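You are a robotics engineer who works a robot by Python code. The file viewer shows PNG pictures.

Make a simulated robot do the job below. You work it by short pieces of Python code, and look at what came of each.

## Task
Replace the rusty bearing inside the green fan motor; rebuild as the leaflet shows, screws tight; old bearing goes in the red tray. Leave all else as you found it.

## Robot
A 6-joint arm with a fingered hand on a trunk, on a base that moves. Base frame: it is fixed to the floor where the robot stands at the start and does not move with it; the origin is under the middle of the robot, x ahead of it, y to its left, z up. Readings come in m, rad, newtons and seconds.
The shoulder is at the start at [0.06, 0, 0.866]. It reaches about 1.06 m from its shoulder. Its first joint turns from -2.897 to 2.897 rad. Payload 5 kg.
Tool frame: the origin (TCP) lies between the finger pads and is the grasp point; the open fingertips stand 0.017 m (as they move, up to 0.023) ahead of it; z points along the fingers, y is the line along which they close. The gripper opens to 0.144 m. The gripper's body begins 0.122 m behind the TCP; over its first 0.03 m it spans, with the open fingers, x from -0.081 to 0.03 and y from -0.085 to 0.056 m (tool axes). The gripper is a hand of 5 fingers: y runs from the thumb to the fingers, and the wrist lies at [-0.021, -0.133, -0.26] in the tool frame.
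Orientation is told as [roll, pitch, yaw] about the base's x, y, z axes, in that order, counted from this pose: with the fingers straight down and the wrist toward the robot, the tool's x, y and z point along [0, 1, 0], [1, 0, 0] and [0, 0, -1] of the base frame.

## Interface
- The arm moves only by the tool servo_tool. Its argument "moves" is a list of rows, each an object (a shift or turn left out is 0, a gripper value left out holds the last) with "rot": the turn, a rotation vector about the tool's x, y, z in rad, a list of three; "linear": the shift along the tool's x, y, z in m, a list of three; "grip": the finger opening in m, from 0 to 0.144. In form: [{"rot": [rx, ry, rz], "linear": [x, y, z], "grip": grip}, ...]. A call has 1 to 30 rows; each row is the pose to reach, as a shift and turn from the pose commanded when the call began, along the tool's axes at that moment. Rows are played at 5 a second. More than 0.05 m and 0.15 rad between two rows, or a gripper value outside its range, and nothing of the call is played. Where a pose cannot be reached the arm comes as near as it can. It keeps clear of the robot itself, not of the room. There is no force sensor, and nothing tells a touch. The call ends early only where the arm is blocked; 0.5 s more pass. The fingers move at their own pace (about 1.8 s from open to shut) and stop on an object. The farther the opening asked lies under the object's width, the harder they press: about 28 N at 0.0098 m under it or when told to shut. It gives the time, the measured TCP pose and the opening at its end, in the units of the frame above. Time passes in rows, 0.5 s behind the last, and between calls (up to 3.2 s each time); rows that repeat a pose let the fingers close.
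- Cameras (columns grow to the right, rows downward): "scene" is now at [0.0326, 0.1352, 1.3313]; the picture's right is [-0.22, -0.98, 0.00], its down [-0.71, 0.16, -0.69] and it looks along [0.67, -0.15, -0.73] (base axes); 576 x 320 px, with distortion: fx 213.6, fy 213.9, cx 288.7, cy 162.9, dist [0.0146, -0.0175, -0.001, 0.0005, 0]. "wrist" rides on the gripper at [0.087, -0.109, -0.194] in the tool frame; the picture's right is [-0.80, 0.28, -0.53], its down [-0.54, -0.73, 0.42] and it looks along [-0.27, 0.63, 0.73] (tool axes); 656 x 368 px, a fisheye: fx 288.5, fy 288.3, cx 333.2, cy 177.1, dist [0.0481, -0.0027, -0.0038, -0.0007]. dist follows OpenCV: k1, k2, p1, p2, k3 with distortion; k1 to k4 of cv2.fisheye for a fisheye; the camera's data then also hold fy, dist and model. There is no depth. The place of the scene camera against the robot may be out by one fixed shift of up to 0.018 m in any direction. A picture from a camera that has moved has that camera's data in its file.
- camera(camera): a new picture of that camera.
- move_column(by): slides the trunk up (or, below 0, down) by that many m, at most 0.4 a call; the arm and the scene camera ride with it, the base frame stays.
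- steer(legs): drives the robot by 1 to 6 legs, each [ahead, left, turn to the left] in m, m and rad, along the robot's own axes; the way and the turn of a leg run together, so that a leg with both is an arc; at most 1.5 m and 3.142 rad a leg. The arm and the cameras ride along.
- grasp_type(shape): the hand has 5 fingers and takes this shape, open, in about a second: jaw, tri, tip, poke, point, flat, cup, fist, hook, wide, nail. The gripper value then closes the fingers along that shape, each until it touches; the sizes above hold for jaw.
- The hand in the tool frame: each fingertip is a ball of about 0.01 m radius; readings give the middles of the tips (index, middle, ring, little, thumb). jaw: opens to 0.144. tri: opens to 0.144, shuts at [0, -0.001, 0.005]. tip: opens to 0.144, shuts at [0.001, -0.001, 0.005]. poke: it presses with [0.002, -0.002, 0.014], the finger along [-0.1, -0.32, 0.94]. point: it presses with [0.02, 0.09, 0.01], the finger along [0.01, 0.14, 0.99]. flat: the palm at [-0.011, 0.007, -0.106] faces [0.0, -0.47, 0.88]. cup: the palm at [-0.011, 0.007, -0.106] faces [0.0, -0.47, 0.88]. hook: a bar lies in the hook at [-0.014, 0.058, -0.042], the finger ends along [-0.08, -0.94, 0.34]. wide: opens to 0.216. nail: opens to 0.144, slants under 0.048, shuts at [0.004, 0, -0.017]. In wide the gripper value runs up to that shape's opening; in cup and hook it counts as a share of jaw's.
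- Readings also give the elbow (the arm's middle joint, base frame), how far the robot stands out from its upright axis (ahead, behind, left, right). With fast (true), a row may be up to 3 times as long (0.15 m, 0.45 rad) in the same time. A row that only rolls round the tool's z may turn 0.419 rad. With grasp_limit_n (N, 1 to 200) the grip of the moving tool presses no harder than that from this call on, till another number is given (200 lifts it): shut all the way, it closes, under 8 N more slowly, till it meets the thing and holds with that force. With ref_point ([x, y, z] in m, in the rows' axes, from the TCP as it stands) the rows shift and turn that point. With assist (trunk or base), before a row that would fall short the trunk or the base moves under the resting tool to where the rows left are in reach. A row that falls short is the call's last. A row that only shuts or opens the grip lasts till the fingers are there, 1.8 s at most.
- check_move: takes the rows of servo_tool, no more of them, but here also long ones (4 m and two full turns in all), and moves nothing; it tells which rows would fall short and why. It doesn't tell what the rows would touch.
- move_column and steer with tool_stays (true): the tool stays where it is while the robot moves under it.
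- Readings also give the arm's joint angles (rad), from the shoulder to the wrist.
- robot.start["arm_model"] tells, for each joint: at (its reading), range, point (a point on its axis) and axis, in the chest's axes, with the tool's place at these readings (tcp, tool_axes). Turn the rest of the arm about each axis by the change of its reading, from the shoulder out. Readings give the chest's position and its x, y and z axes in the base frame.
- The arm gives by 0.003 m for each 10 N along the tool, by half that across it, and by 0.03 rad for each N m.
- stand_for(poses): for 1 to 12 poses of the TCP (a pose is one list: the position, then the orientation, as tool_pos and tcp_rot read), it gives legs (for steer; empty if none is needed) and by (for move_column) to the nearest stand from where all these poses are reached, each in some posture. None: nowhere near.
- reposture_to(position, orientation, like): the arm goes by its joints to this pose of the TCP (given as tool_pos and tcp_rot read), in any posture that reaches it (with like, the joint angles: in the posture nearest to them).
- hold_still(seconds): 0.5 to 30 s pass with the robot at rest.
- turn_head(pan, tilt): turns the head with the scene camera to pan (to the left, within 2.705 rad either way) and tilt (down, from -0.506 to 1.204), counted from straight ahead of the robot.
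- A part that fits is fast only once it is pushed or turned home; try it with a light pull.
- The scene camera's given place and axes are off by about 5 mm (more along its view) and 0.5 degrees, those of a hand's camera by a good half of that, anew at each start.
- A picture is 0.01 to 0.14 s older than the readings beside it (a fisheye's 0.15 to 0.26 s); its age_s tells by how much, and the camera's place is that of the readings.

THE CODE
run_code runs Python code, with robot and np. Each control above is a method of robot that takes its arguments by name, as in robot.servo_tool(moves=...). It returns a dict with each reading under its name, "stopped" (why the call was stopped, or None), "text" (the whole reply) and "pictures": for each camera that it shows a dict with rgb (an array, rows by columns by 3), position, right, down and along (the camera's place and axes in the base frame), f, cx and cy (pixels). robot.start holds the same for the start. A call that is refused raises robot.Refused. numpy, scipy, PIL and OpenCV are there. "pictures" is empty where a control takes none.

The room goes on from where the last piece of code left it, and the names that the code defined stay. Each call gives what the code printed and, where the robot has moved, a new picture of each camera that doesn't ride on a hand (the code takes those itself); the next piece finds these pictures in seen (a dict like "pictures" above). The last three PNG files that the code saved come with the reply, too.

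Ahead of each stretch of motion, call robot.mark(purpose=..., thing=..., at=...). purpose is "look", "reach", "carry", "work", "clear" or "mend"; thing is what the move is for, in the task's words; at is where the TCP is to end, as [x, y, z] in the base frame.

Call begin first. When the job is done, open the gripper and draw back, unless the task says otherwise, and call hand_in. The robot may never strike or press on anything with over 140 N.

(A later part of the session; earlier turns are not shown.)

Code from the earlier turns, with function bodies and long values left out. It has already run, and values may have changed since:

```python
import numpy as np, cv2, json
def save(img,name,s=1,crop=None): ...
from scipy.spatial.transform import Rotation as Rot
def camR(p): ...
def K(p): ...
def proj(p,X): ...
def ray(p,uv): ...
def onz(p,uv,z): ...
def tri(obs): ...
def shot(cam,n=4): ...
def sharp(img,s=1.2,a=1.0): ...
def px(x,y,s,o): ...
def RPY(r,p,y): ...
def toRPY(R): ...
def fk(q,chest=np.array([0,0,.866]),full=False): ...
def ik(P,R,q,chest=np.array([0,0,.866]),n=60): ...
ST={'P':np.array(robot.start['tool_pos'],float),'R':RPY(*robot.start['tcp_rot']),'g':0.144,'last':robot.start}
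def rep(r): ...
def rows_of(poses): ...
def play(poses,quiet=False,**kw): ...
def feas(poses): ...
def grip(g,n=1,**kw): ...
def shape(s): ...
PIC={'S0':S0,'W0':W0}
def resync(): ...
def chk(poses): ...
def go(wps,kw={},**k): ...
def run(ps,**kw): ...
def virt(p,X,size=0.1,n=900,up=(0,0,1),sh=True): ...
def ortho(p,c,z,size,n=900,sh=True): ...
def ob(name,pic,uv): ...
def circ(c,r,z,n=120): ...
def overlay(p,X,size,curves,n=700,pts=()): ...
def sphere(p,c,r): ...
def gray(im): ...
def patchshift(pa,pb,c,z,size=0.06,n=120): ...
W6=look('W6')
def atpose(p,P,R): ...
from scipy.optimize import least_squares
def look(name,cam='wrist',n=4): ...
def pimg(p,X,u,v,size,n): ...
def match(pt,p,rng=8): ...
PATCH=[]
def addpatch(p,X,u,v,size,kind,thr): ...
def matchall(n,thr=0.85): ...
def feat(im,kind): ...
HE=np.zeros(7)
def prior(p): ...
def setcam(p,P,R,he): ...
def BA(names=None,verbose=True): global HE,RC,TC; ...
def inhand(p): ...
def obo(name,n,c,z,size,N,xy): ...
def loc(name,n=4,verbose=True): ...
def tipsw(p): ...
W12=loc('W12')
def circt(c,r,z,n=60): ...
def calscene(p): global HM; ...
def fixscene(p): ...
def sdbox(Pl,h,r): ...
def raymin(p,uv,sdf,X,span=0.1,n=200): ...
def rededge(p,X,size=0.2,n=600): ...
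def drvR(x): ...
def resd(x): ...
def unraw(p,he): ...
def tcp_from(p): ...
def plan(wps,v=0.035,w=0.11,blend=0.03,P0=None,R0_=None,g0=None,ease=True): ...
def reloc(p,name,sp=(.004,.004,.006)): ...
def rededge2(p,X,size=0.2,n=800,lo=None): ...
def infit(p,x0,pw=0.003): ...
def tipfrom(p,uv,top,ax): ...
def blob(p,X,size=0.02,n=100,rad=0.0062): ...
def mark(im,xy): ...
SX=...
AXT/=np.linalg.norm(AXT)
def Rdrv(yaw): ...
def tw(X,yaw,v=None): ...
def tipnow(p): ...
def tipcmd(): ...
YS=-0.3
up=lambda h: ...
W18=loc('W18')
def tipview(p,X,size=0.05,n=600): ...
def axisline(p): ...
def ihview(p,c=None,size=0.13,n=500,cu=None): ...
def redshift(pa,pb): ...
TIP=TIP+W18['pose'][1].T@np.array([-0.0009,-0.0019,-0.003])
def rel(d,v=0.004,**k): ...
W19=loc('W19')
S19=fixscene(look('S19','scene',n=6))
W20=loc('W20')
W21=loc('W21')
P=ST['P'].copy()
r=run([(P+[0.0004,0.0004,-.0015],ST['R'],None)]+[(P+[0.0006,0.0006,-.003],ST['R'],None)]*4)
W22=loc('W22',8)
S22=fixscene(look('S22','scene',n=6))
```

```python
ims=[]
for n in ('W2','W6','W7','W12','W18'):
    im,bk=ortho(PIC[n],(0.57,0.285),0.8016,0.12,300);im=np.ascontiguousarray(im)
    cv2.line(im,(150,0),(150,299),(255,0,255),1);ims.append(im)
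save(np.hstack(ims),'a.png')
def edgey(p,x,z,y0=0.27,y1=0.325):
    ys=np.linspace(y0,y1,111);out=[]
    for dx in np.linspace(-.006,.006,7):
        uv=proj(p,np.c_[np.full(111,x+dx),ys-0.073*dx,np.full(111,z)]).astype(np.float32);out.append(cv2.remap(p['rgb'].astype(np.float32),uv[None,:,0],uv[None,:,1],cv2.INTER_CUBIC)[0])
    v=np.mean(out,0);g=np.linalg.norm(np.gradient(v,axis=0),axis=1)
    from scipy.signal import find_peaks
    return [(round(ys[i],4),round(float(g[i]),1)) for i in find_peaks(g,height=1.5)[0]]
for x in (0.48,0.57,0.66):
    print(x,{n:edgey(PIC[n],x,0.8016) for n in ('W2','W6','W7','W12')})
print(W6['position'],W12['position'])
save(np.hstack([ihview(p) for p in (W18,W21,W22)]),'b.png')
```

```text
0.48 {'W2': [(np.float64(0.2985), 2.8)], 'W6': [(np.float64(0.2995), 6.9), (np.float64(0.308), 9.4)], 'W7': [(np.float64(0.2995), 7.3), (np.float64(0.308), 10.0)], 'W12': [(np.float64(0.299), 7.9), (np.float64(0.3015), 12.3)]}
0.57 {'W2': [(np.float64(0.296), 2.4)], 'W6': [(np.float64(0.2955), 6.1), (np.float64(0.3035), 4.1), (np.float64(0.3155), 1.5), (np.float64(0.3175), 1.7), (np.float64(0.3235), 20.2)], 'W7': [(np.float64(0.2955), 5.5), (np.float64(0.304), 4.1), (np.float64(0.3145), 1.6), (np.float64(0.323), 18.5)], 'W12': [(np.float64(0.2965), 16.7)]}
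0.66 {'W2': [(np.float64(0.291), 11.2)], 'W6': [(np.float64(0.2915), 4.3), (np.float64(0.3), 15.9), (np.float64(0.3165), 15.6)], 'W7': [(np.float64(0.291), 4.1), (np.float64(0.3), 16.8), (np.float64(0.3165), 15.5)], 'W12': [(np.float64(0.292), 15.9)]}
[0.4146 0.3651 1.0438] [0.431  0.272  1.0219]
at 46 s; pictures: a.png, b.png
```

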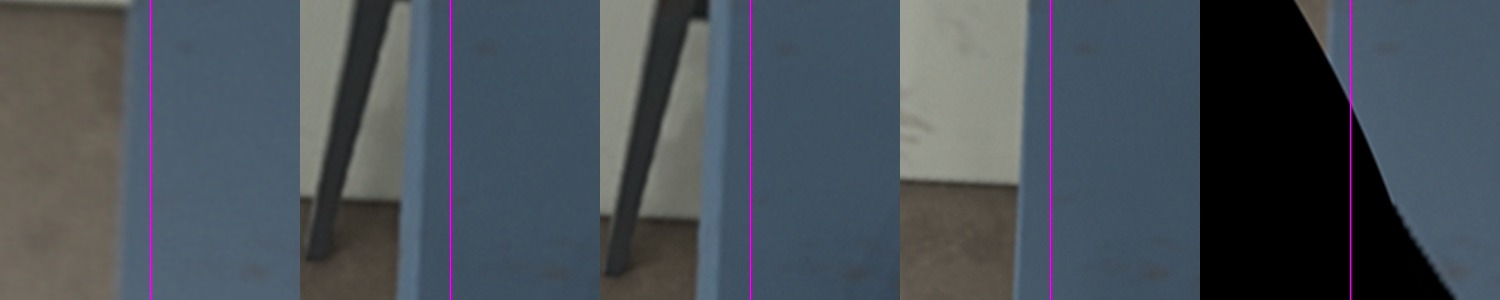

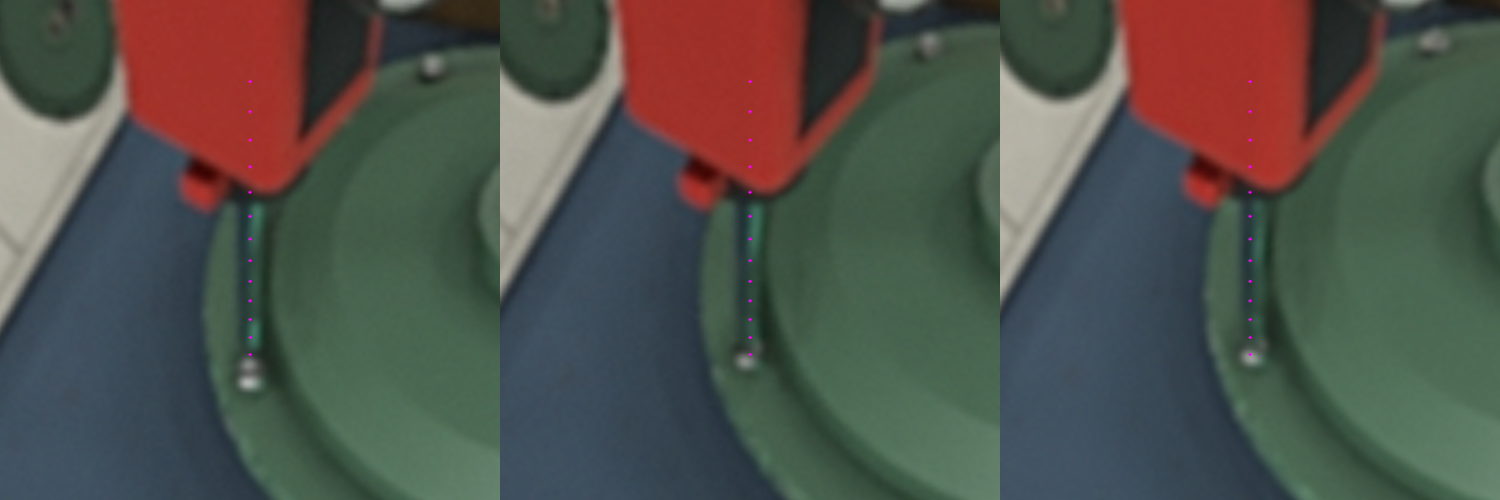

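```python
YE=-0.06
robot.mark(purpose='work',thing='red screwdriver: set its direction switch to unscrew',at=list(map(float,tw((0.57,0.317,0.689),YE)[0])))
T0=tipcmd()
r=go([tw(T0+up(.03),YS,0.012),tw((0.6,0.1,0.885),-0.2),tw((0.57,0.35,0.87),YE),tw((0.57,0.34,0.72),YE),tw((0.57,0.336,0.689),YE,0.02)],blend=0.04,v=0.04)
W23=loc('W23');print('tip',tipnow(W23),redshift(W18,W23))
S23=fixscene(look('S23','scene',n=6))
save(sharp(W23['rgb']),'a.png',2.2)
save(np.hstack([ihview(W18),ihview(W23),overlay(S23,(0.57,0.32,0.78),0.2,[axisline(W23)],500)]),'b.png')
```

```text
t 49.6 pos [0.5709, 0.3359, 0.8648] rot [-0.36, 0.003, -0.063] w 0.0356 | err mm [ 0.1 -0.3 -0.4] mrad [-1.  4. -3.] stopped None
W23 0 pose [0.5717 0.3358 0.8645] [-0.3602  0.002  -0.0628] vs cmd [ 1.  -0.4 -0.7] [-1.2  3.1 -2.8]
tip [0.5704 0.3354 0.6883] [[-0.5, -0.5899999737739563], [-0.1899999976158142, -0.6200000047683716]]
at 50 s; pictures: scene, a.png, b.png
```

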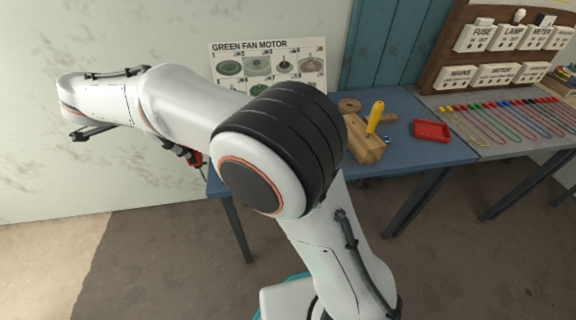

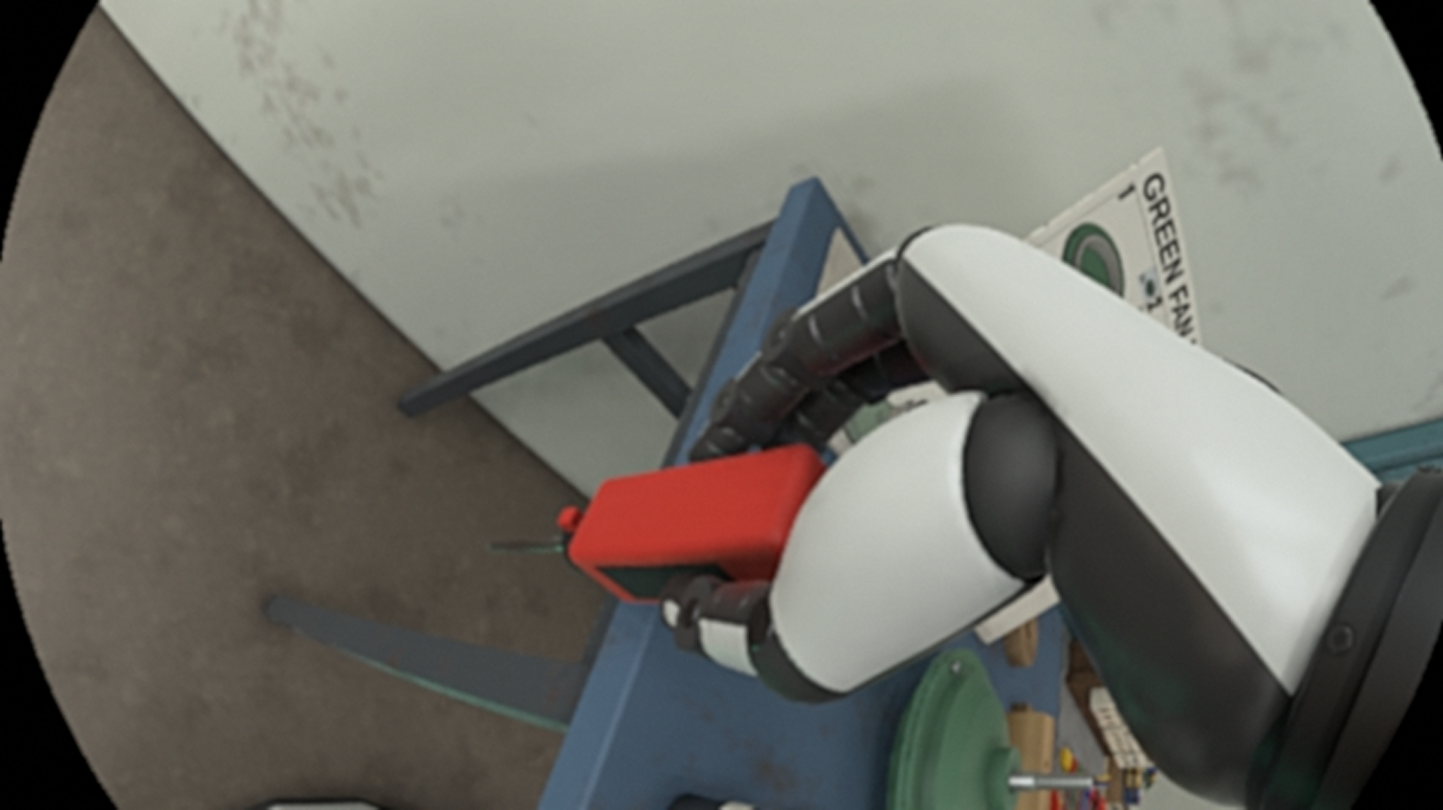

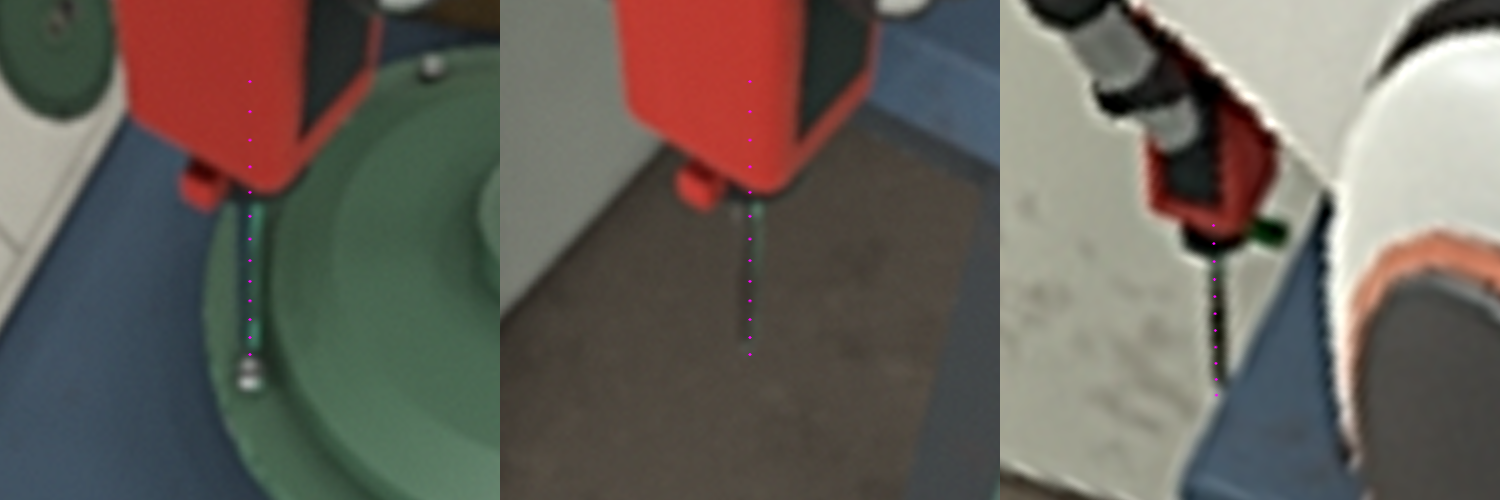

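```python
bk=virt(S23,(0.57,0.32,0.78),0.2,500)[1];d=ray(S23,bk(272,233))[0];print('green',S23['position']+d*(0.569-S23['position'][0])/d[0])
r=go([tw((0.569,0.327,0.689),YE,0.006),tw((0.569,0.3172,0.689),YE,0.003)],blend=0)
W24=loc('W24');print('tip',tipnow(W24),redshift(W23,W24))
S24=fixscene(look('S24','scene',n=6))
save(np.hstack([ihview(W23),ihview(W24),overlay(S24,(0.57,0.32,0.78),0.2,[axisline(W24)],500)]),'b.png')
```

```text
green [0.569  0.3104 0.7928]
t 51.1 pos [0.5715, 0.3173, 0.8644] rot [-0.358, 0.003, -0.063] w 0.0356 | err mm [ 1.7 -0.1 -0.8] mrad [ 1.  4. -3.] stopped None
W24 0 pose [0.5715 0.3166 0.8648] [-0.3582  0.0019 -0.0628] vs cmd [ 1.7 -0.8 -0.4] [ 0.8  2.9 -2.8]
tip [0.5702 0.3165 0.6886] [[-0.009999999776482582, -0.49000000953674316], [-0.03999999910593033, 0.15000000596046448]]
at 51 s; pictures: scene, b.png
```

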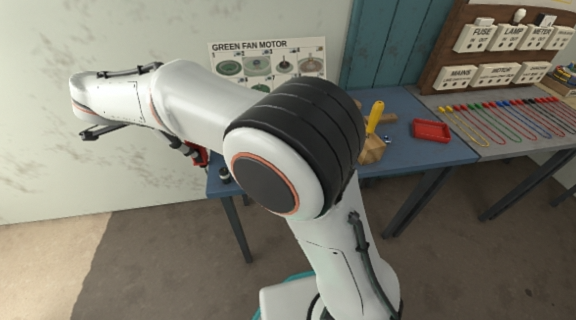

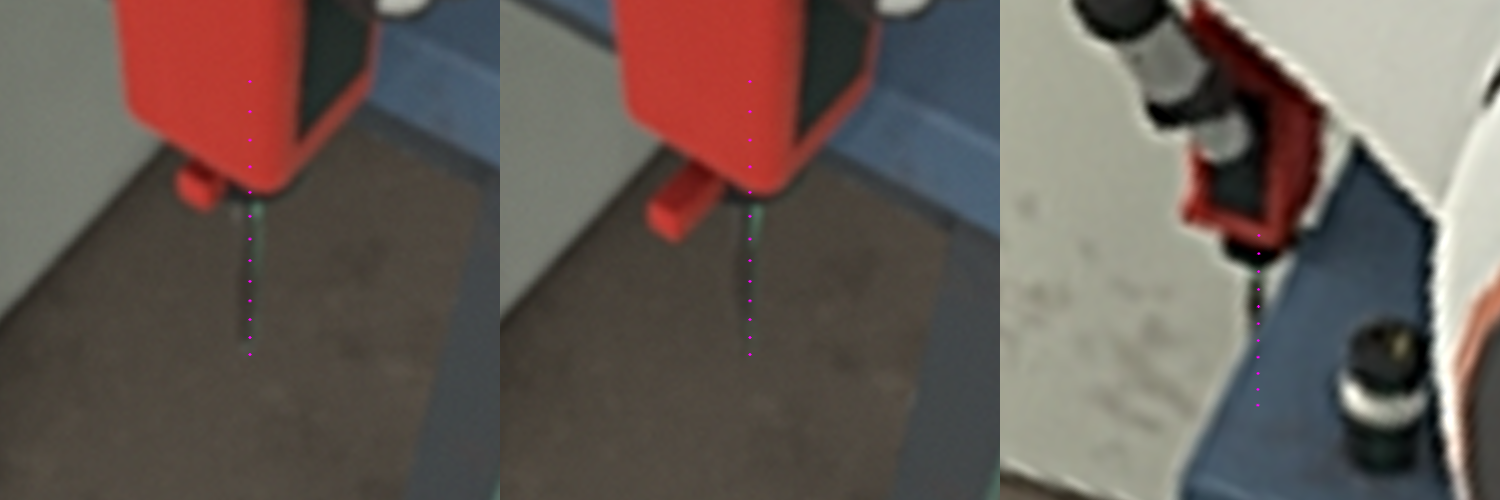

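```python
robot.mark(purpose='carry',thing='red screwdriver to the far left cover screw',at=list(map(float,tw(SX['D']+up(.005),YS)[0])))
OFF=np.array([-0.0012,0.0010,0])
r=go([tw((0.57,0.338,0.70),YE,0.015),tw((0.57,0.34,0.88),YE),tw(SX['D']+OFF+up(.045),YS),tw(SX['D']+OFF+up(.005),YS,0.018)],blend=0.035,v=0.04)
W25=loc('W25');print('off',(tipnow(W25)-SX['D'])*1000,redshift(W18,W25))
S25=fixscene(look('S25','scene',n=6))
save(np.hstack([tipview(W25,SX['D'],0.06,700),overlay(S25,SX['D']+up(.04),0.16,[axisline(W25)],700,[SX['D']])]),'b.png')
save(np.hstack([ihview(W18),ihview(W25)]),'a.png')
```

```text
t 55.4 pos [0.6191, 0.0222, 1.0269] rot [-0.358, -0.002, -0.297] w 0.0357 | err mm [ 0.2 -1.5  0.9] mrad [ 0. -1.  3.] stopped None
W25 44 pose [0.6192 0.0213 1.0269] [-0.3633 -0.0039 -0.2993] vs cmd [ 0.3 -2.4  0.9] [-5.2 -1.5  0.7]
off [-0.6737 -2.3137  5.9   ] [[0.33000001311302185, 0.09000000357627869], [-0.30000001192092896, -0.18000000715255737]]
at 55 s; pictures: scene, b.png, a.png
```

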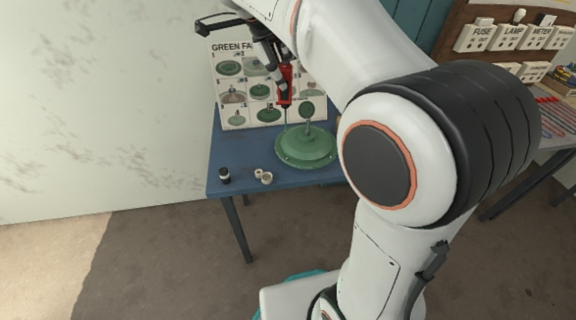

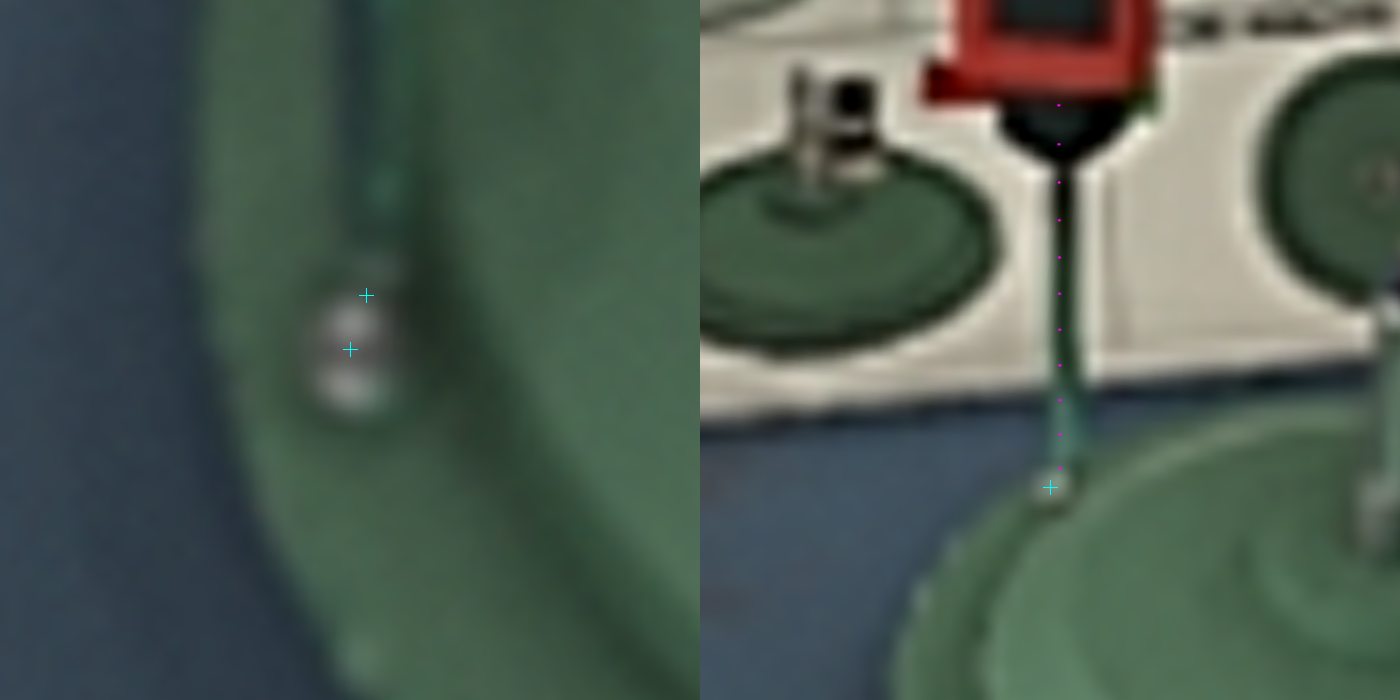

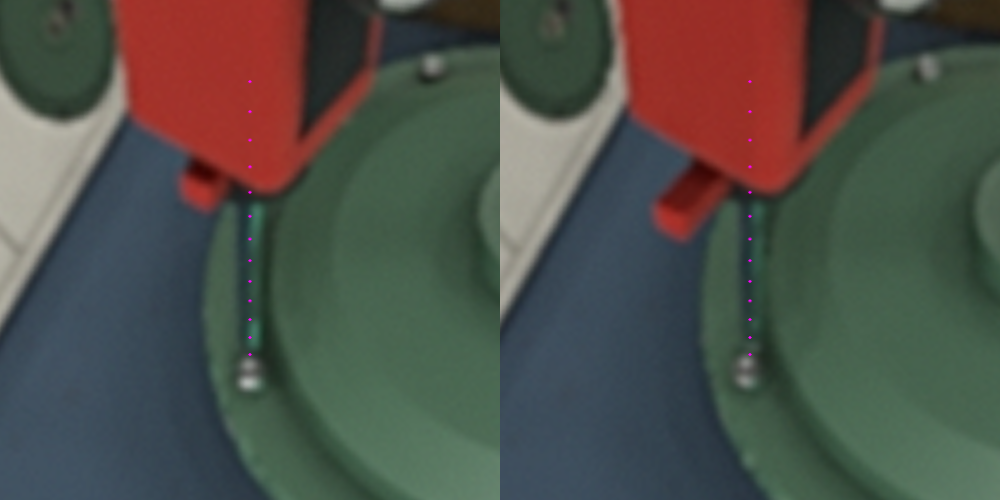

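```python
robot.mark(purpose='work',thing='far left cover screw: unscrew',at=list(map(float,ST['P']+[0,.003,-.011])))
P=ST['P']+[0.0009,0.003,-0.002]
r=run([(P,ST['R'],None),(P-up(.004),ST['R'],None),(P-up(.008),ST['R'],None),(P-up(.0095),ST['R'],None),(P-up(.0095),ST['R'],None),(P-up(.0095),ST['R'],None)])
W26=loc('W26');print('off',(tipnow(W26)-SX['D'])*1000,'cmd',(tipcmd()-SX['D'])*1000,redshift(W25,W26))
save(np.hstack([tipview(p,SX['D'],0.05,600) for p in (W22,W26)]),'b.png')
```

```text
t 56.6 pos [0.6207, 0.0253, 1.0173] rot [-0.358, -0.003, -0.297] w 0.0363 | err mm [ 0.9 -1.4  2.8] mrad [ 0. -2.  3.] stopped None
W26 37 pose [0.6203 0.0254 1.0175] [-0.3641 -0.0044 -0.2974] vs cmd [ 0.5 -1.3  3. ] [-6.1 -1.7  2.5]
off [ 0.4779  1.6464 -3.4674] cmd [-0.3  4.  -6.5] [[0.3700000047683716, 0.20999999344348907], [0.14000000059604645, -0.15000000596046448]]
at 57 s; pictures: scene, b.png
```

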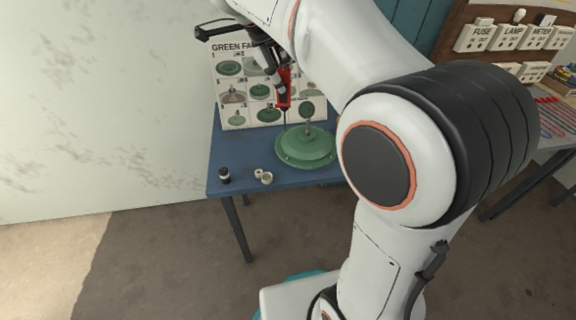

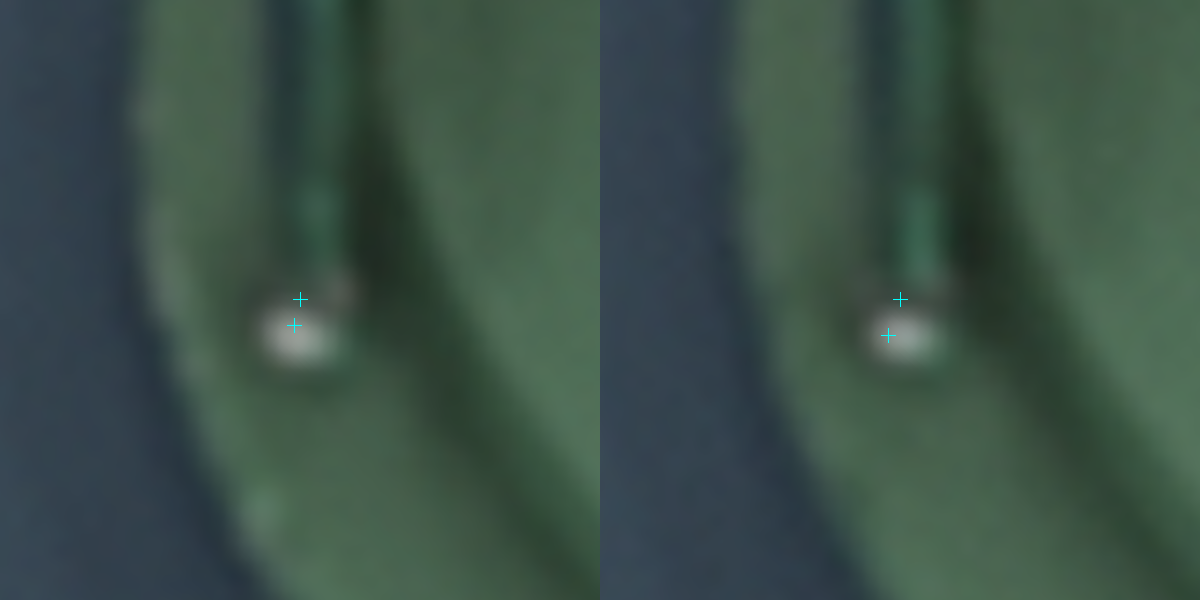

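```python
r=robot.hold_still(seconds=1.0);rep(r)
W27=loc('W27');print('off',(tipnow(W27)-SX['D'])*1000,'cmd',(tipcmd()-SX['D'])*1000,redshift(W26,W27))
save(np.hstack([tipview(p,SX['D'],0.05,600) for p in (W26,W27)]),'b.png')
```

```text
t 58.3 pos [0.621, 0.0253, 1.0162] rot [-0.359, -0.001, -0.295] w 0.0363 | err mm [ 1.2 -1.4  1.7] mrad [-0.  0.  5.] stopped None
W27 37 pose [0.6202 0.0255 1.0171] [-0.364  -0.0035 -0.297 ] vs cmd [ 0.4 -1.3  2.6] [-5.8 -0.8  3. ]
off [ 0.2113  1.7149 -3.9122] cmd [-0.3  4.  -6.5] [[0.03999999910593033, -0.09000000357627869], [-0.12999999523162842, 0.05000000074505806]]
at 58 s; pictures: scene, b.png
```

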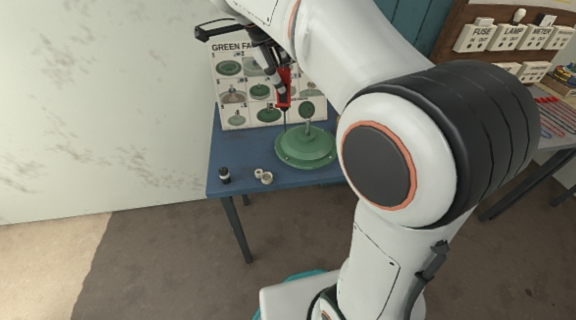

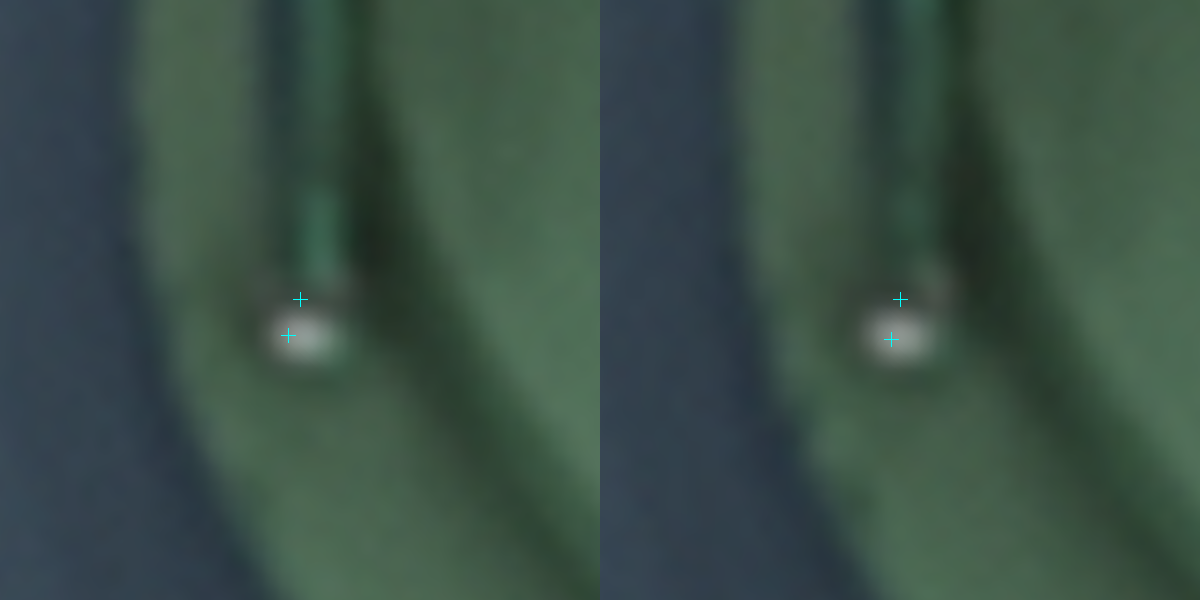

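```python
P=ST['P'].copy()
r=run([(P+[0,-0.0005,-.0018],ST['R'],None)]+[(P+[0,-0.0008,-.0035],ST['R'],None)]*5)
W28=loc('W28');print('off',(tipnow(W28)-SX['D'])*1000,'cmd',(tipcmd()-SX['D'])*1000,redshift(W27,W28))
save(np.hstack([tipview(p,SX['D'],0.05,600) for p in (W27,W28)]),'b.png')
for p in (W18,W22,W25,W28): print(blob(p,SX['A'])-SX['A'],blob(p,SX['C'])-SX['C'])
```

```text
t 59.6 pos [0.621, 0.0255, 1.0164] rot [-0.358, -0.003, -0.291] w 0.0363 | err mm [ 1.2 -0.4  5.4] mrad [ 0. -2.  9.] stopped None
W28 37 pose [0.6203 0.0257 1.0167] [-0.3629 -0.0039 -0.2937] vs cmd [ 0.5 -0.3  5.7] [-4.8 -1.5  6.3]
off [ 0.4391  2.0863 -4.2709] cmd [ -0.3   3.2 -10. ] [[0.7300000190734863, 1.1799999475479126], [0.03999999910593033, 0.9200000166893005]]
[-0.     0.001  0.   ] [ 0.0002 -0.0018  0.    ]
[0.0001 0.0009 0.    ] [ 0.0006 -0.0018  0.    ]
[0.0003 0.0008 0.    ] [ 0.0001 -0.0015  0.    ]
[0.0001 0.0008 0.    ] [-0.0001 -0.0017  0.    ]
at 61 s; pictures: scene, b.png
```

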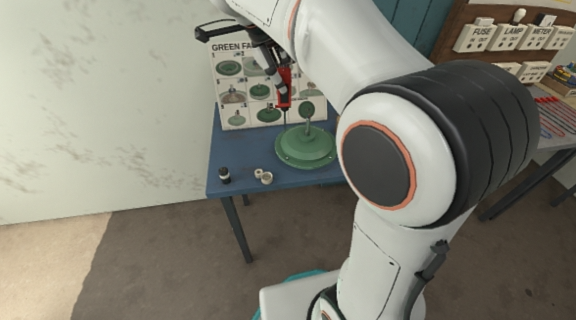

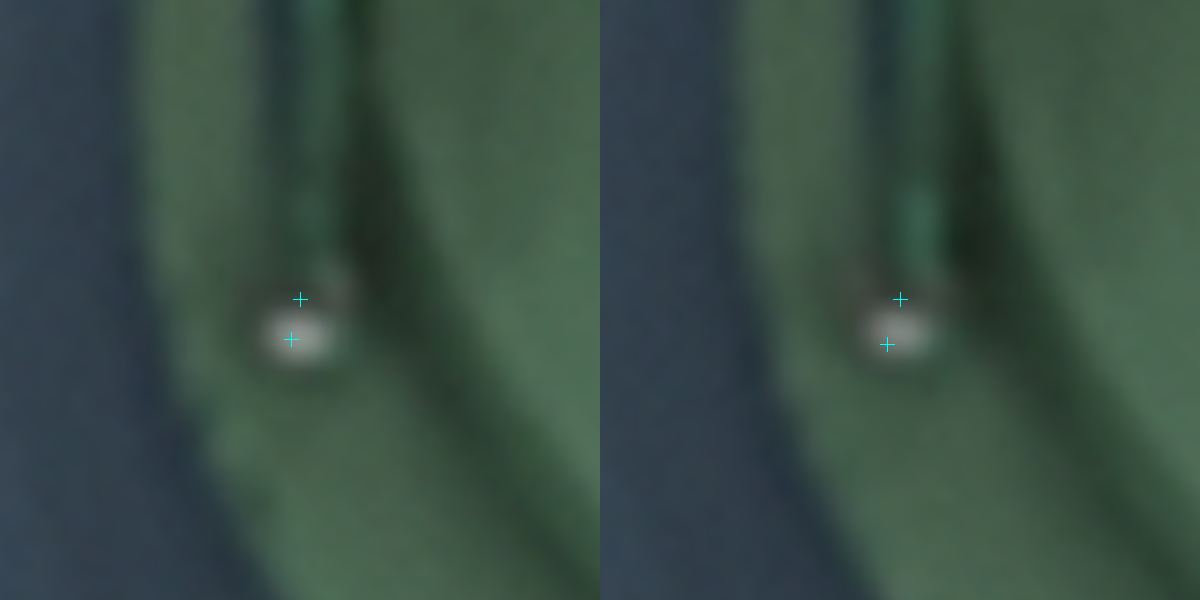

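```python
W29=loc('W29');print('off',(tipnow(W29)-SX['D'])*1000,'cmd',(tipcmd()-SX['D'])*1000,redshift(W28,W29),W29['raw'][0])
save(np.hstack([tipview(p,SX['D'],0.05,600) for p in (W28,W29)]),'b.png')
save(np.hstack([ihview(W25),ihview(W29)]),'a.png')
S29=fixscene(look('S29','scene',n=6))
save(np.hstack([virt(p,SX['D']+up(.04),0.16,600)[0] for p in (S22,S29)]),'c.png')
```

```text
W29 37 pose [0.6207 0.0253 1.0161] [-0.3651 -0.0061 -0.2938] vs cmd [ 0.9 -0.6  5.2] [-7.6 -3.1  6.2]
off [ 1.1099  1.2717 -4.8217] cmd [ -0.3   3.2 -10. ] [[0.3400000035762787, 1.3200000524520874], [0.550000011920929, 1.0199999809265137]] [0.6215 0.0237 1.0148]
at 68 s; pictures: b.png, a.png, c.png
```

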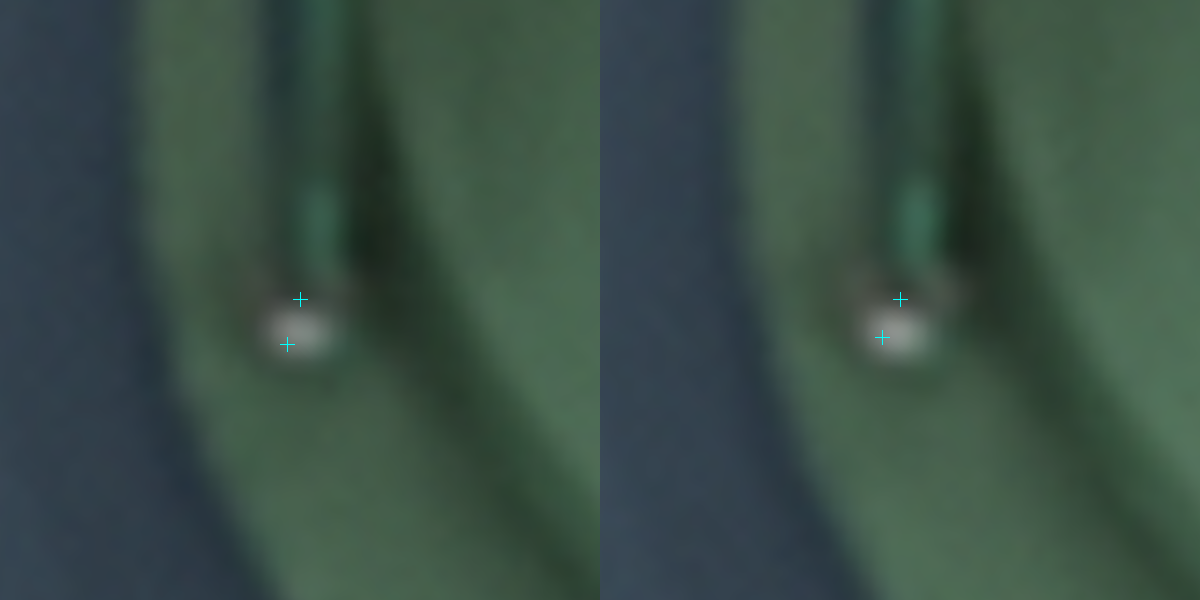

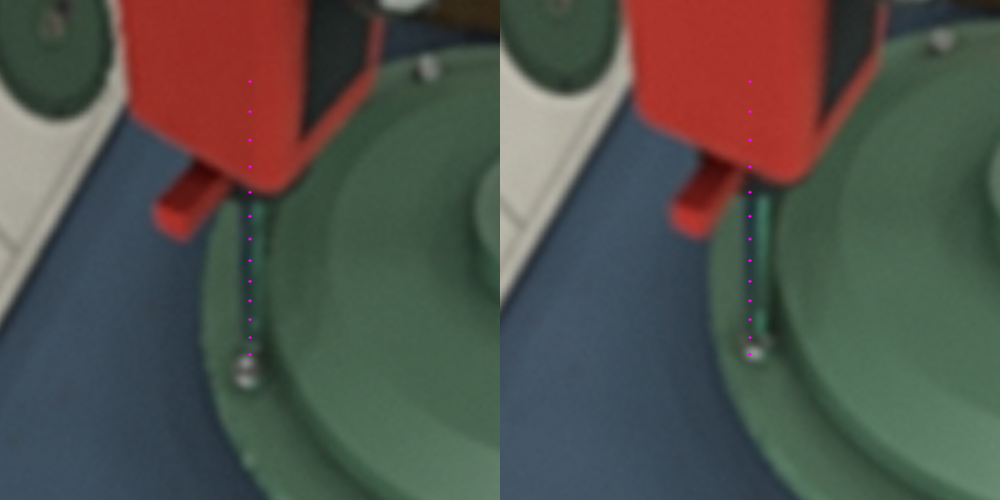

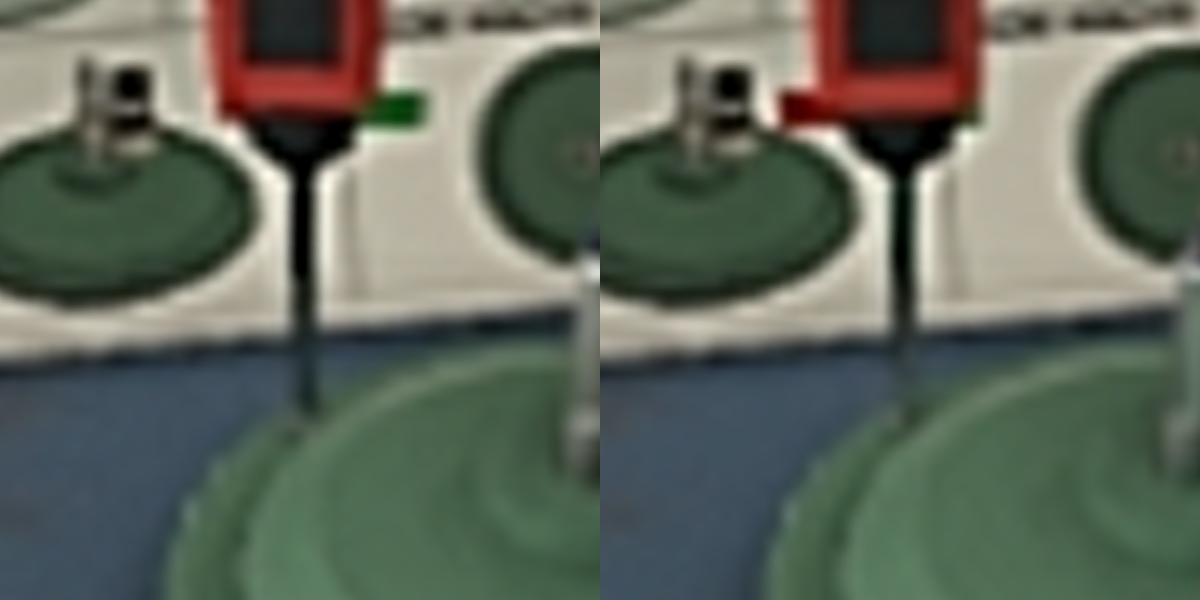

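```python
fr=[robot.camera(camera='wrist')['pictures']['wrist'] for i in range(4)]
robot.mark(purpose='mend',thing='far left cover screw: lift the bit off',at=list(map(float,ST['P']+up(.018))))
r=go([(ST['P']+up(.018),)],v=0.008)
W30=loc('W30');print('off',(tipnow(W30)-SX['D'])*1000,'cmd',(tipcmd()-SX['D'])*1000,redshift(W25,W30))
def asw(f,p):
    q=dict(p);q['rgb']=f['rgb'];return q
save(np.hstack([virt(asw(f,W29),SX['D']+up(.03),0.09,380,sh=False)[0] for f in fr]),'a.png')
save(np.hstack([ihview(W25),ihview(W30),tipview(W30,SX['D'],0.05,500)]),'b.png')
```

```text
t 72.8 pos [0.6197, 0.0247, 1.0295] rot [-0.357, -0.001, -0.298] w 0.0355 | err mm [-0.1 -1.2  0.5] mrad [ 2. -1.  2.] stopped None
W30 43 pose [0.6198 0.025  1.0299] [-0.3628 -0.0038 -0.2987] vs cmd [-0.  -1.   0.9] [-4.7 -1.5  1.2]
off [-0.0624  1.3976  8.8948] cmd [-0.3  3.2  8. ] [[1.3600000143051147, 0.36000001430511475], [-0.17000000178813934, 1.309999942779541]]
at 73 s; pictures: scene, a.png, b.png
```

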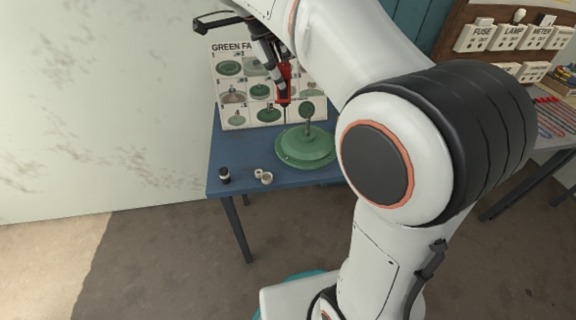

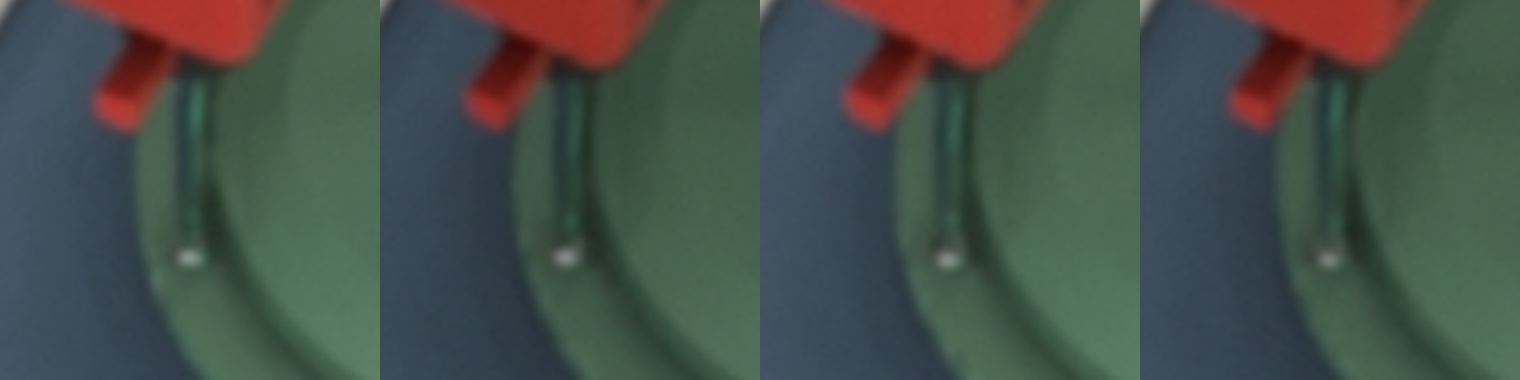

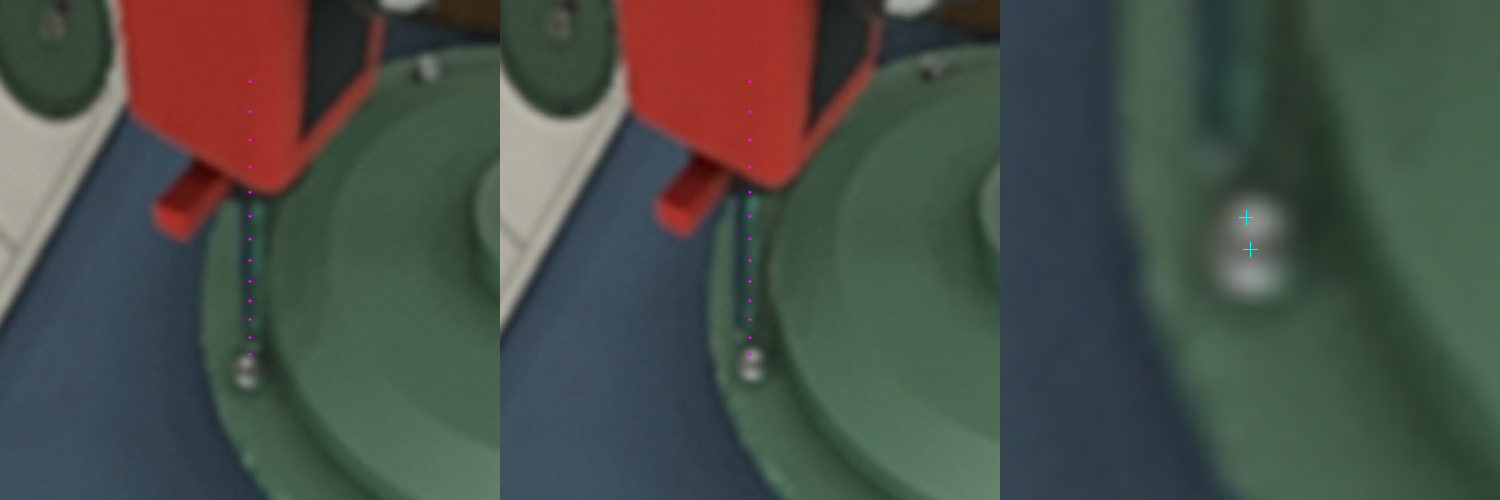

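```python
for n in ('W17','W18','W19','W20','W21','W22','W23','W25','W26','W27','W28','W30'):
    t=PIC[n]['tips'];print(n,np.round(t[[0,1,4]].ravel()*1000,1),'q',PIC[n]['q'])
def locf(f,ref):
    p=dict(ref);p['rgb']=f['rgb'];mm=[(pt['X'],match(pt,p)) for pt in PATCH];mm=[m for m in mm if m[1][1]>0.8]
    X=np.array([m[0] for m in mm]);uv=np.array([m[1][0] for m in mm]);P0,Rr=ref['pose']
    def res(d):
        setcam(p,P0+d[:3],Rot.from_rotvec(d[3:]).as_matrix()@Rr,HE);return np.r_[d/[.002,.002,.002,.005,.005,.005],((proj(p,X)-uv)/0.15).ravel()]
    s=least_squares(res,np.zeros(6),x_scale=1e-3,loss='soft_l1',f_scale=2);res(s.x);p['pose']=(P0+s.x[:3],Rot.from_rotvec(s.x[3:]).as_matrix()@Rr);return p
FR=[locf(f,W29) for f in fr]
def prof(p,t,size=0.1,n=500):
    """across-axis colour profile, t above the tip, in the hand's frame"""
    q=inhand(p);c=TIP-AXT*t;a=c-q['position'];rr=np.cross(a,-AXT);rr/=np.linalg.norm(rr);u=(np.arange(n)-(n-1)/2)/n*size
    out=[]
    for dt in np.linspace(-.004,.004,5):
        uv=proj(q,c+AXT*dt+u[:,None]*rr).astype(np.float32);out.append(cv2.remap(p['rgb'].astype(np.float32),uv[None,:,0],uv[None,:,1],cv2.INTER_CUBIC)[0])
    return u,np.mean(out,0)
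def edges(p,t):
    u,v=prof(p,t);red=v@np.array([1,-1.6,.3]);g=np.gradient(cv2.GaussianBlur(red[None],(0,0),3)[0])
    def pk(sg,a,b):
        m=(u>a)&(u<b);w=np.clip(sg*g[m]-0.6*(sg*g[m]).max(),0,None);return (w*u[m]).sum()/w.sum()*1000
    return pk(1,-.04,-.02),pk(-1,0.008,0.024)
for n,p in [(n,PIC[n]) for n in ('W17','W18','W19','W20','W21','W22','W23','W25','W26','W27','W28','W29')]+[('f%d'%i,p) for i,p in enumerate(FR)]+[('W30',W30)]:
    a,b=edges(p,0.115);print(n,'left %.2f pad %.2f  pad-left %.2f'%(a,b,b-a),'hand rpy',np.round(toRPY(p['pose'][1])*1000,1),'z',round(p['pose'][0][2],4))
```

```text
W17 [ 12.4  27.8   4.5 -12.4  27.5   6.    1.1 -29.5   4. ] q [ 0.417 -0.075  0.     1.499 -0.225  1.175 -1.004]
W18 [ 12.4  27.8   4.5 -11.7  28.3   6.1   0.5 -28.5   4.3] q [-0.272  0.063  0.     1.45  -1.059  1.48   0.106]
W19 [ 12.4  27.8   4.5 -11.7  28.3   6.1   0.5 -28.5   4.3] q [-0.279  0.063  0.     1.47  -1.066  1.475  0.133]
W20 [ 12.4  27.8   4.5 -11.7  28.3   6.1   0.5 -28.5   4.3] q [-0.279  0.061  0.     1.477 -1.065  1.468  0.138]
W21 [ 12.4  27.8   4.5 -11.7  28.3   6.1   0.5 -28.5   4.3] q [-0.279  0.061  0.     1.477 -1.065  1.468  0.138]
W22 [ 12.9  27.2   4.8 -11.9  28.1   4.8   0.5 -28.5   4.3] q [-0.283  0.065  0.     1.477 -1.068  1.466  0.143]
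W23 [ 13.5  27.5   5.3 -12.1  27.4   5.    1.3 -29.2   3.3] q [-0.826  0.346  0.     1.484 -1.169  1.44   0.593]
W25 [ 13.7  27.3   5.4 -12.1  27.4   5.    0.6 -28.8   4.1] q [-0.278  0.066  0.     1.45  -1.066  1.487  0.11 ]
W26 [ 13.7  27.3   5.4 -12.1  27.4   5.    0.6 -28.8   4.1] q [-0.284  0.066  0.     1.471 -1.066  1.468  0.138]
W27 [ 13.7  27.3   5.4 -12.1  27.4   5.    0.5 -28.8   4.2] q [-0.284  0.066  0.     1.473 -1.065  1.468  0.136]
W28 [ 11.3  27.1   5.  -12.1  27.4   5.   -0.2 -29.6   4.2] q [-0.283  0.065  0.     1.477 -1.061  1.461  0.138]
W30 [ 11.7  25.2   5.9 -12.1  27.4   5.    0.9 -31.1   3.9] q [-0.283  0.07   0.     1.435 -1.072  1.503  0.103]
W17 left -27.46 pad 10.73  pad-left 38.19 hand rpy [-344.9   -0.5  128.1] z 1.0664
W18 left -27.07 pad 11.63  pad-left 38.70 hand rpy [-360.3   -5.5 -294.9] z 1.0265
W19 left -27.45 pad 11.63  pad-left 39.08 hand rpy [-362.    -4.6 -304.1] z 1.0198
W20 left -27.55 pad 11.55  pad-left 39.09 hand rpy [-361.    -5.4 -303.3] z 1.0181
W21 left -27.63 pad 11.59  pad-left 39.22 hand rpy [-361.1   -4.8 -303.2] z 1.0179
W22 left -26.72 pad 12.50  pad-left 39.22 hand rpy [-363.    -7.9 -302.4] z 1.0173
W23 left -27.34 pad 10.69  pad-left 38.04 hand rpy [-360.2    2.   -62.8] z 0.8645
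W25 left -26.92 pad 11.73  pad-left 38.65 hand rpy [-363.3   -3.9 -299.3] z 1.0269
W26 left -26.79 pad 11.96  pad-left 38.75 hand rpy [-364.1   -4.4 -297.4] z 1.0175
W27 left -26.87 pad 11.90  pad-left 38.76 hand rpy [-364.    -3.5 -297. ] z 1.0171
W28 left -26.18 pad 14.17  pad-left 40.35 hand rpy [-362.9   -3.9 -293.7] z 1.0167
W29 left -25.52 pad 16.53  pad-left 42.05 hand rpy [-365.1   -6.1 -293.8] z 1.0161
f0 left -25.35 pad 17.84  pad-left 43.19 hand rpy [-365.9   -3.8 -294.8] z 1.0145
f1 left -26.12 pad 16.36  pad-left 42.48 hand rpy [-365.5   -1.7 -297.3] z 1.015
f2 left -26.09 pad 16.28  pad-left 42.37 hand rpy [-365.6   -3.5 -296.8] z 1.0157
f3 left -25.55 pad 16.86  pad-left 42.41 hand rpy [-365.4   -4.1 -293.4] z 1.0155
W30 left -26.80 pad 14.61  pad-left 41.40 hand rpy [-362.8   -3.8 -298.7] z 1.0299
at 73 s; pictures: none, as the robot has not moved
```

```python
def edgex(p,y,z,x0=0.39,x1=0.45):
    xs=np.linspace(x0,x1,121);out=[]
    for dy in np.linspace(-.006,.006,7):
        uv=proj(p,np.c_[xs+0.044*dy,np.full(121,y+dy),np.full(121,z)]).astype(np.float32);out.append(cv2.remap(p['rgb'].astype(np.float32),uv[None,:,0],uv[None,:,1],cv2.INTER_CUBIC)[0])
    v=np.mean(out,0);g=np.linalg.norm(np.gradient(v,axis=0),axis=1)
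    from scipy.signal import find_peaks
    return [(float(round(xs[i],4)),round(float(g[i]),1)) for i in find_peaks(g,height=1.2)[0]]
for y in (0.27,0.19,0.1,0.0,-0.15): print(y,{n:edgex(PIC[n],y,0.8016) for n in ('W2','W8','W7','W13','W0')})
for y in (0.25,0.19,0.1,0.03):
    out=[]
    for z in (0.689,0.89):
        P,R,_=tw((0.39,y,z),-1.62);c=chk([(P,R,None)]);q,e,sv=ik(P,R,ST['last']['joint angles']);out.append(('ok' if 'every row is in reach' in c else c['text'][:90],np.round(q,2),round(sv,3)))
    print(y,out)
```

```text
0.27 {'W2': [(0.43, 3.2)], 'W8': [(0.437, 7.8), (0.4405, 7.7), (0.4435, 6.0), (0.447, 8.9)], 'W7': [(0.391, 5.8), (0.3935, 2.3), (0.3995, 1.4), (0.4015, 1.2), (0.4285, 8.2), (0.4305, 5.0)], 'W13': [(0.396, 60.5), (0.4305, 8.7), (0.4335, 2.1)], 'W0': [(0.4225, 6.2), (0.4305, 6.0)]}
0.19 {'W2': [(0.427, 3.8)], 'W8': [(0.4275, 5.1)], 'W7': [(0.393, 2.6), (0.408, 9.3), (0.4125, 6.0), (0.4165, 5.1), (0.42, 2.9), (0.424, 2.5), (0.445, 4.3)], 'W13': [(0.391, 24.8), (0.3945, 7.1), (0.3965, 9.6), (0.3985, 9.7), (0.4, 12.0), (0.403, 4.0), (0.4045, 2.1), (0.4265, 8.4), (0.43, 1.6), (0.4325, 1.2)], 'W0': [(0.4185, 6.8), (0.427, 4.7)]}
0.1 {'W2': [(0.4225, 3.0)], 'W8': [(0.423, 3.3)], 'W7': [(0.4025, 4.2), (0.407, 16.5)], 'W13': [(0.3905, 2.1), (0.393, 5.6), (0.3985, 12.4), (0.401, 11.8), (0.403, 10.4)], 'W0': [(0.395, 5.1), (0.4005, 2.1), (0.406, 3.0), (0.4135, 9.4), (0.423, 5.1)]}
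0.0 {'W2': [(0.417, 5.4), (0.4315, 1.3), (0.4415, 4.4), (0.447, 1.4)], 'W8': [(0.396, 5.7), (0.3995, 2.8), (0.4015, 2.1), (0.4125, 1.3), (0.418, 7.3), (0.434, 1.4), (0.4395, 5.7), (0.443, 2.5)], 'W7': [(0.412, 1.2), (0.416, 5.5), (0.4265, 5.6), (0.431, 13.3), (0.44, 12.0), (0.441, 13.0), (0.4425, 11.3), (0.444, 8.7)], 'W13': [(0.4, 3.1), (0.4035, 24.6), (0.4115, 1.3)], 'W0': [(0.4085, 3.1), (0.4105, 2.8), (0.4185, 2.6)]}
-0.15 {'W2': [(0.3995, 12.0), (0.4025, 11.8), (0.411, 3.6)], 'W8': [(0.4195, 2.3), (0.422, 33.9), (0.4245, 2.8), (0.449, 1.7)], 'W7': [], 'W13': [], 'W0': [(0.402, 3.0), (0.411, 3.2), (0.415, 1.2)]}
0.25 [('ok', array([-0.75,  0.33,  0.  ,  1.51, -1.33,  2.63,  1.14]), np.float64(0.06)), ('would fall short: row 1 (row 1: joint 5 at its end (1 is at the shoulder); short by 0.13 m', array([-0.68,  1.25,  0.  ,  0.28, -2.86,  2.86, -2.95]), np.float64(0.02))]
0.19 [('ok', array([-0.66,  0.22,  0.  ,  1.66, -1.28,  2.5 ,  1.17]), np.float64(0.078)), ('would fall short: row 1 (row 1: joint 5 at its end (1 is at the shoulder); short by 0.103 ', array([-0.58,  1.37,  0.  ,  0.03, -2.86,  2.86, -3.  ]), np.float64(0.009))]
0.1 [('ok', array([-0.51,  0.08,  0.  ,  1.83, -1.26,  2.35,  1.15]), np.float64(0.098)), ('would fall short: row 1 (row 1: joint 5 at its end (1 is at the shoulder); short by 0.068 ', array([-0.4 ,  1.29,  0.  ,  0.27, -2.86,  2.86, -2.99]), np.float64(0.02))]
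0.03 [('ok', array([-0.37,  0.  ,  0.  ,  1.92, -1.26,  2.24,  1.1 ]), np.float64(0.111)), ('would fall short: row 1 (row 1: joint 5 at its end (1 is at the shoulder); short by 0.046 ', array([-0.26,  1.42,  0.  ,  0.03, -2.86,  2.86, -3.  ]), np.float64(0.004))]
at 73 s; pictures: scene
```

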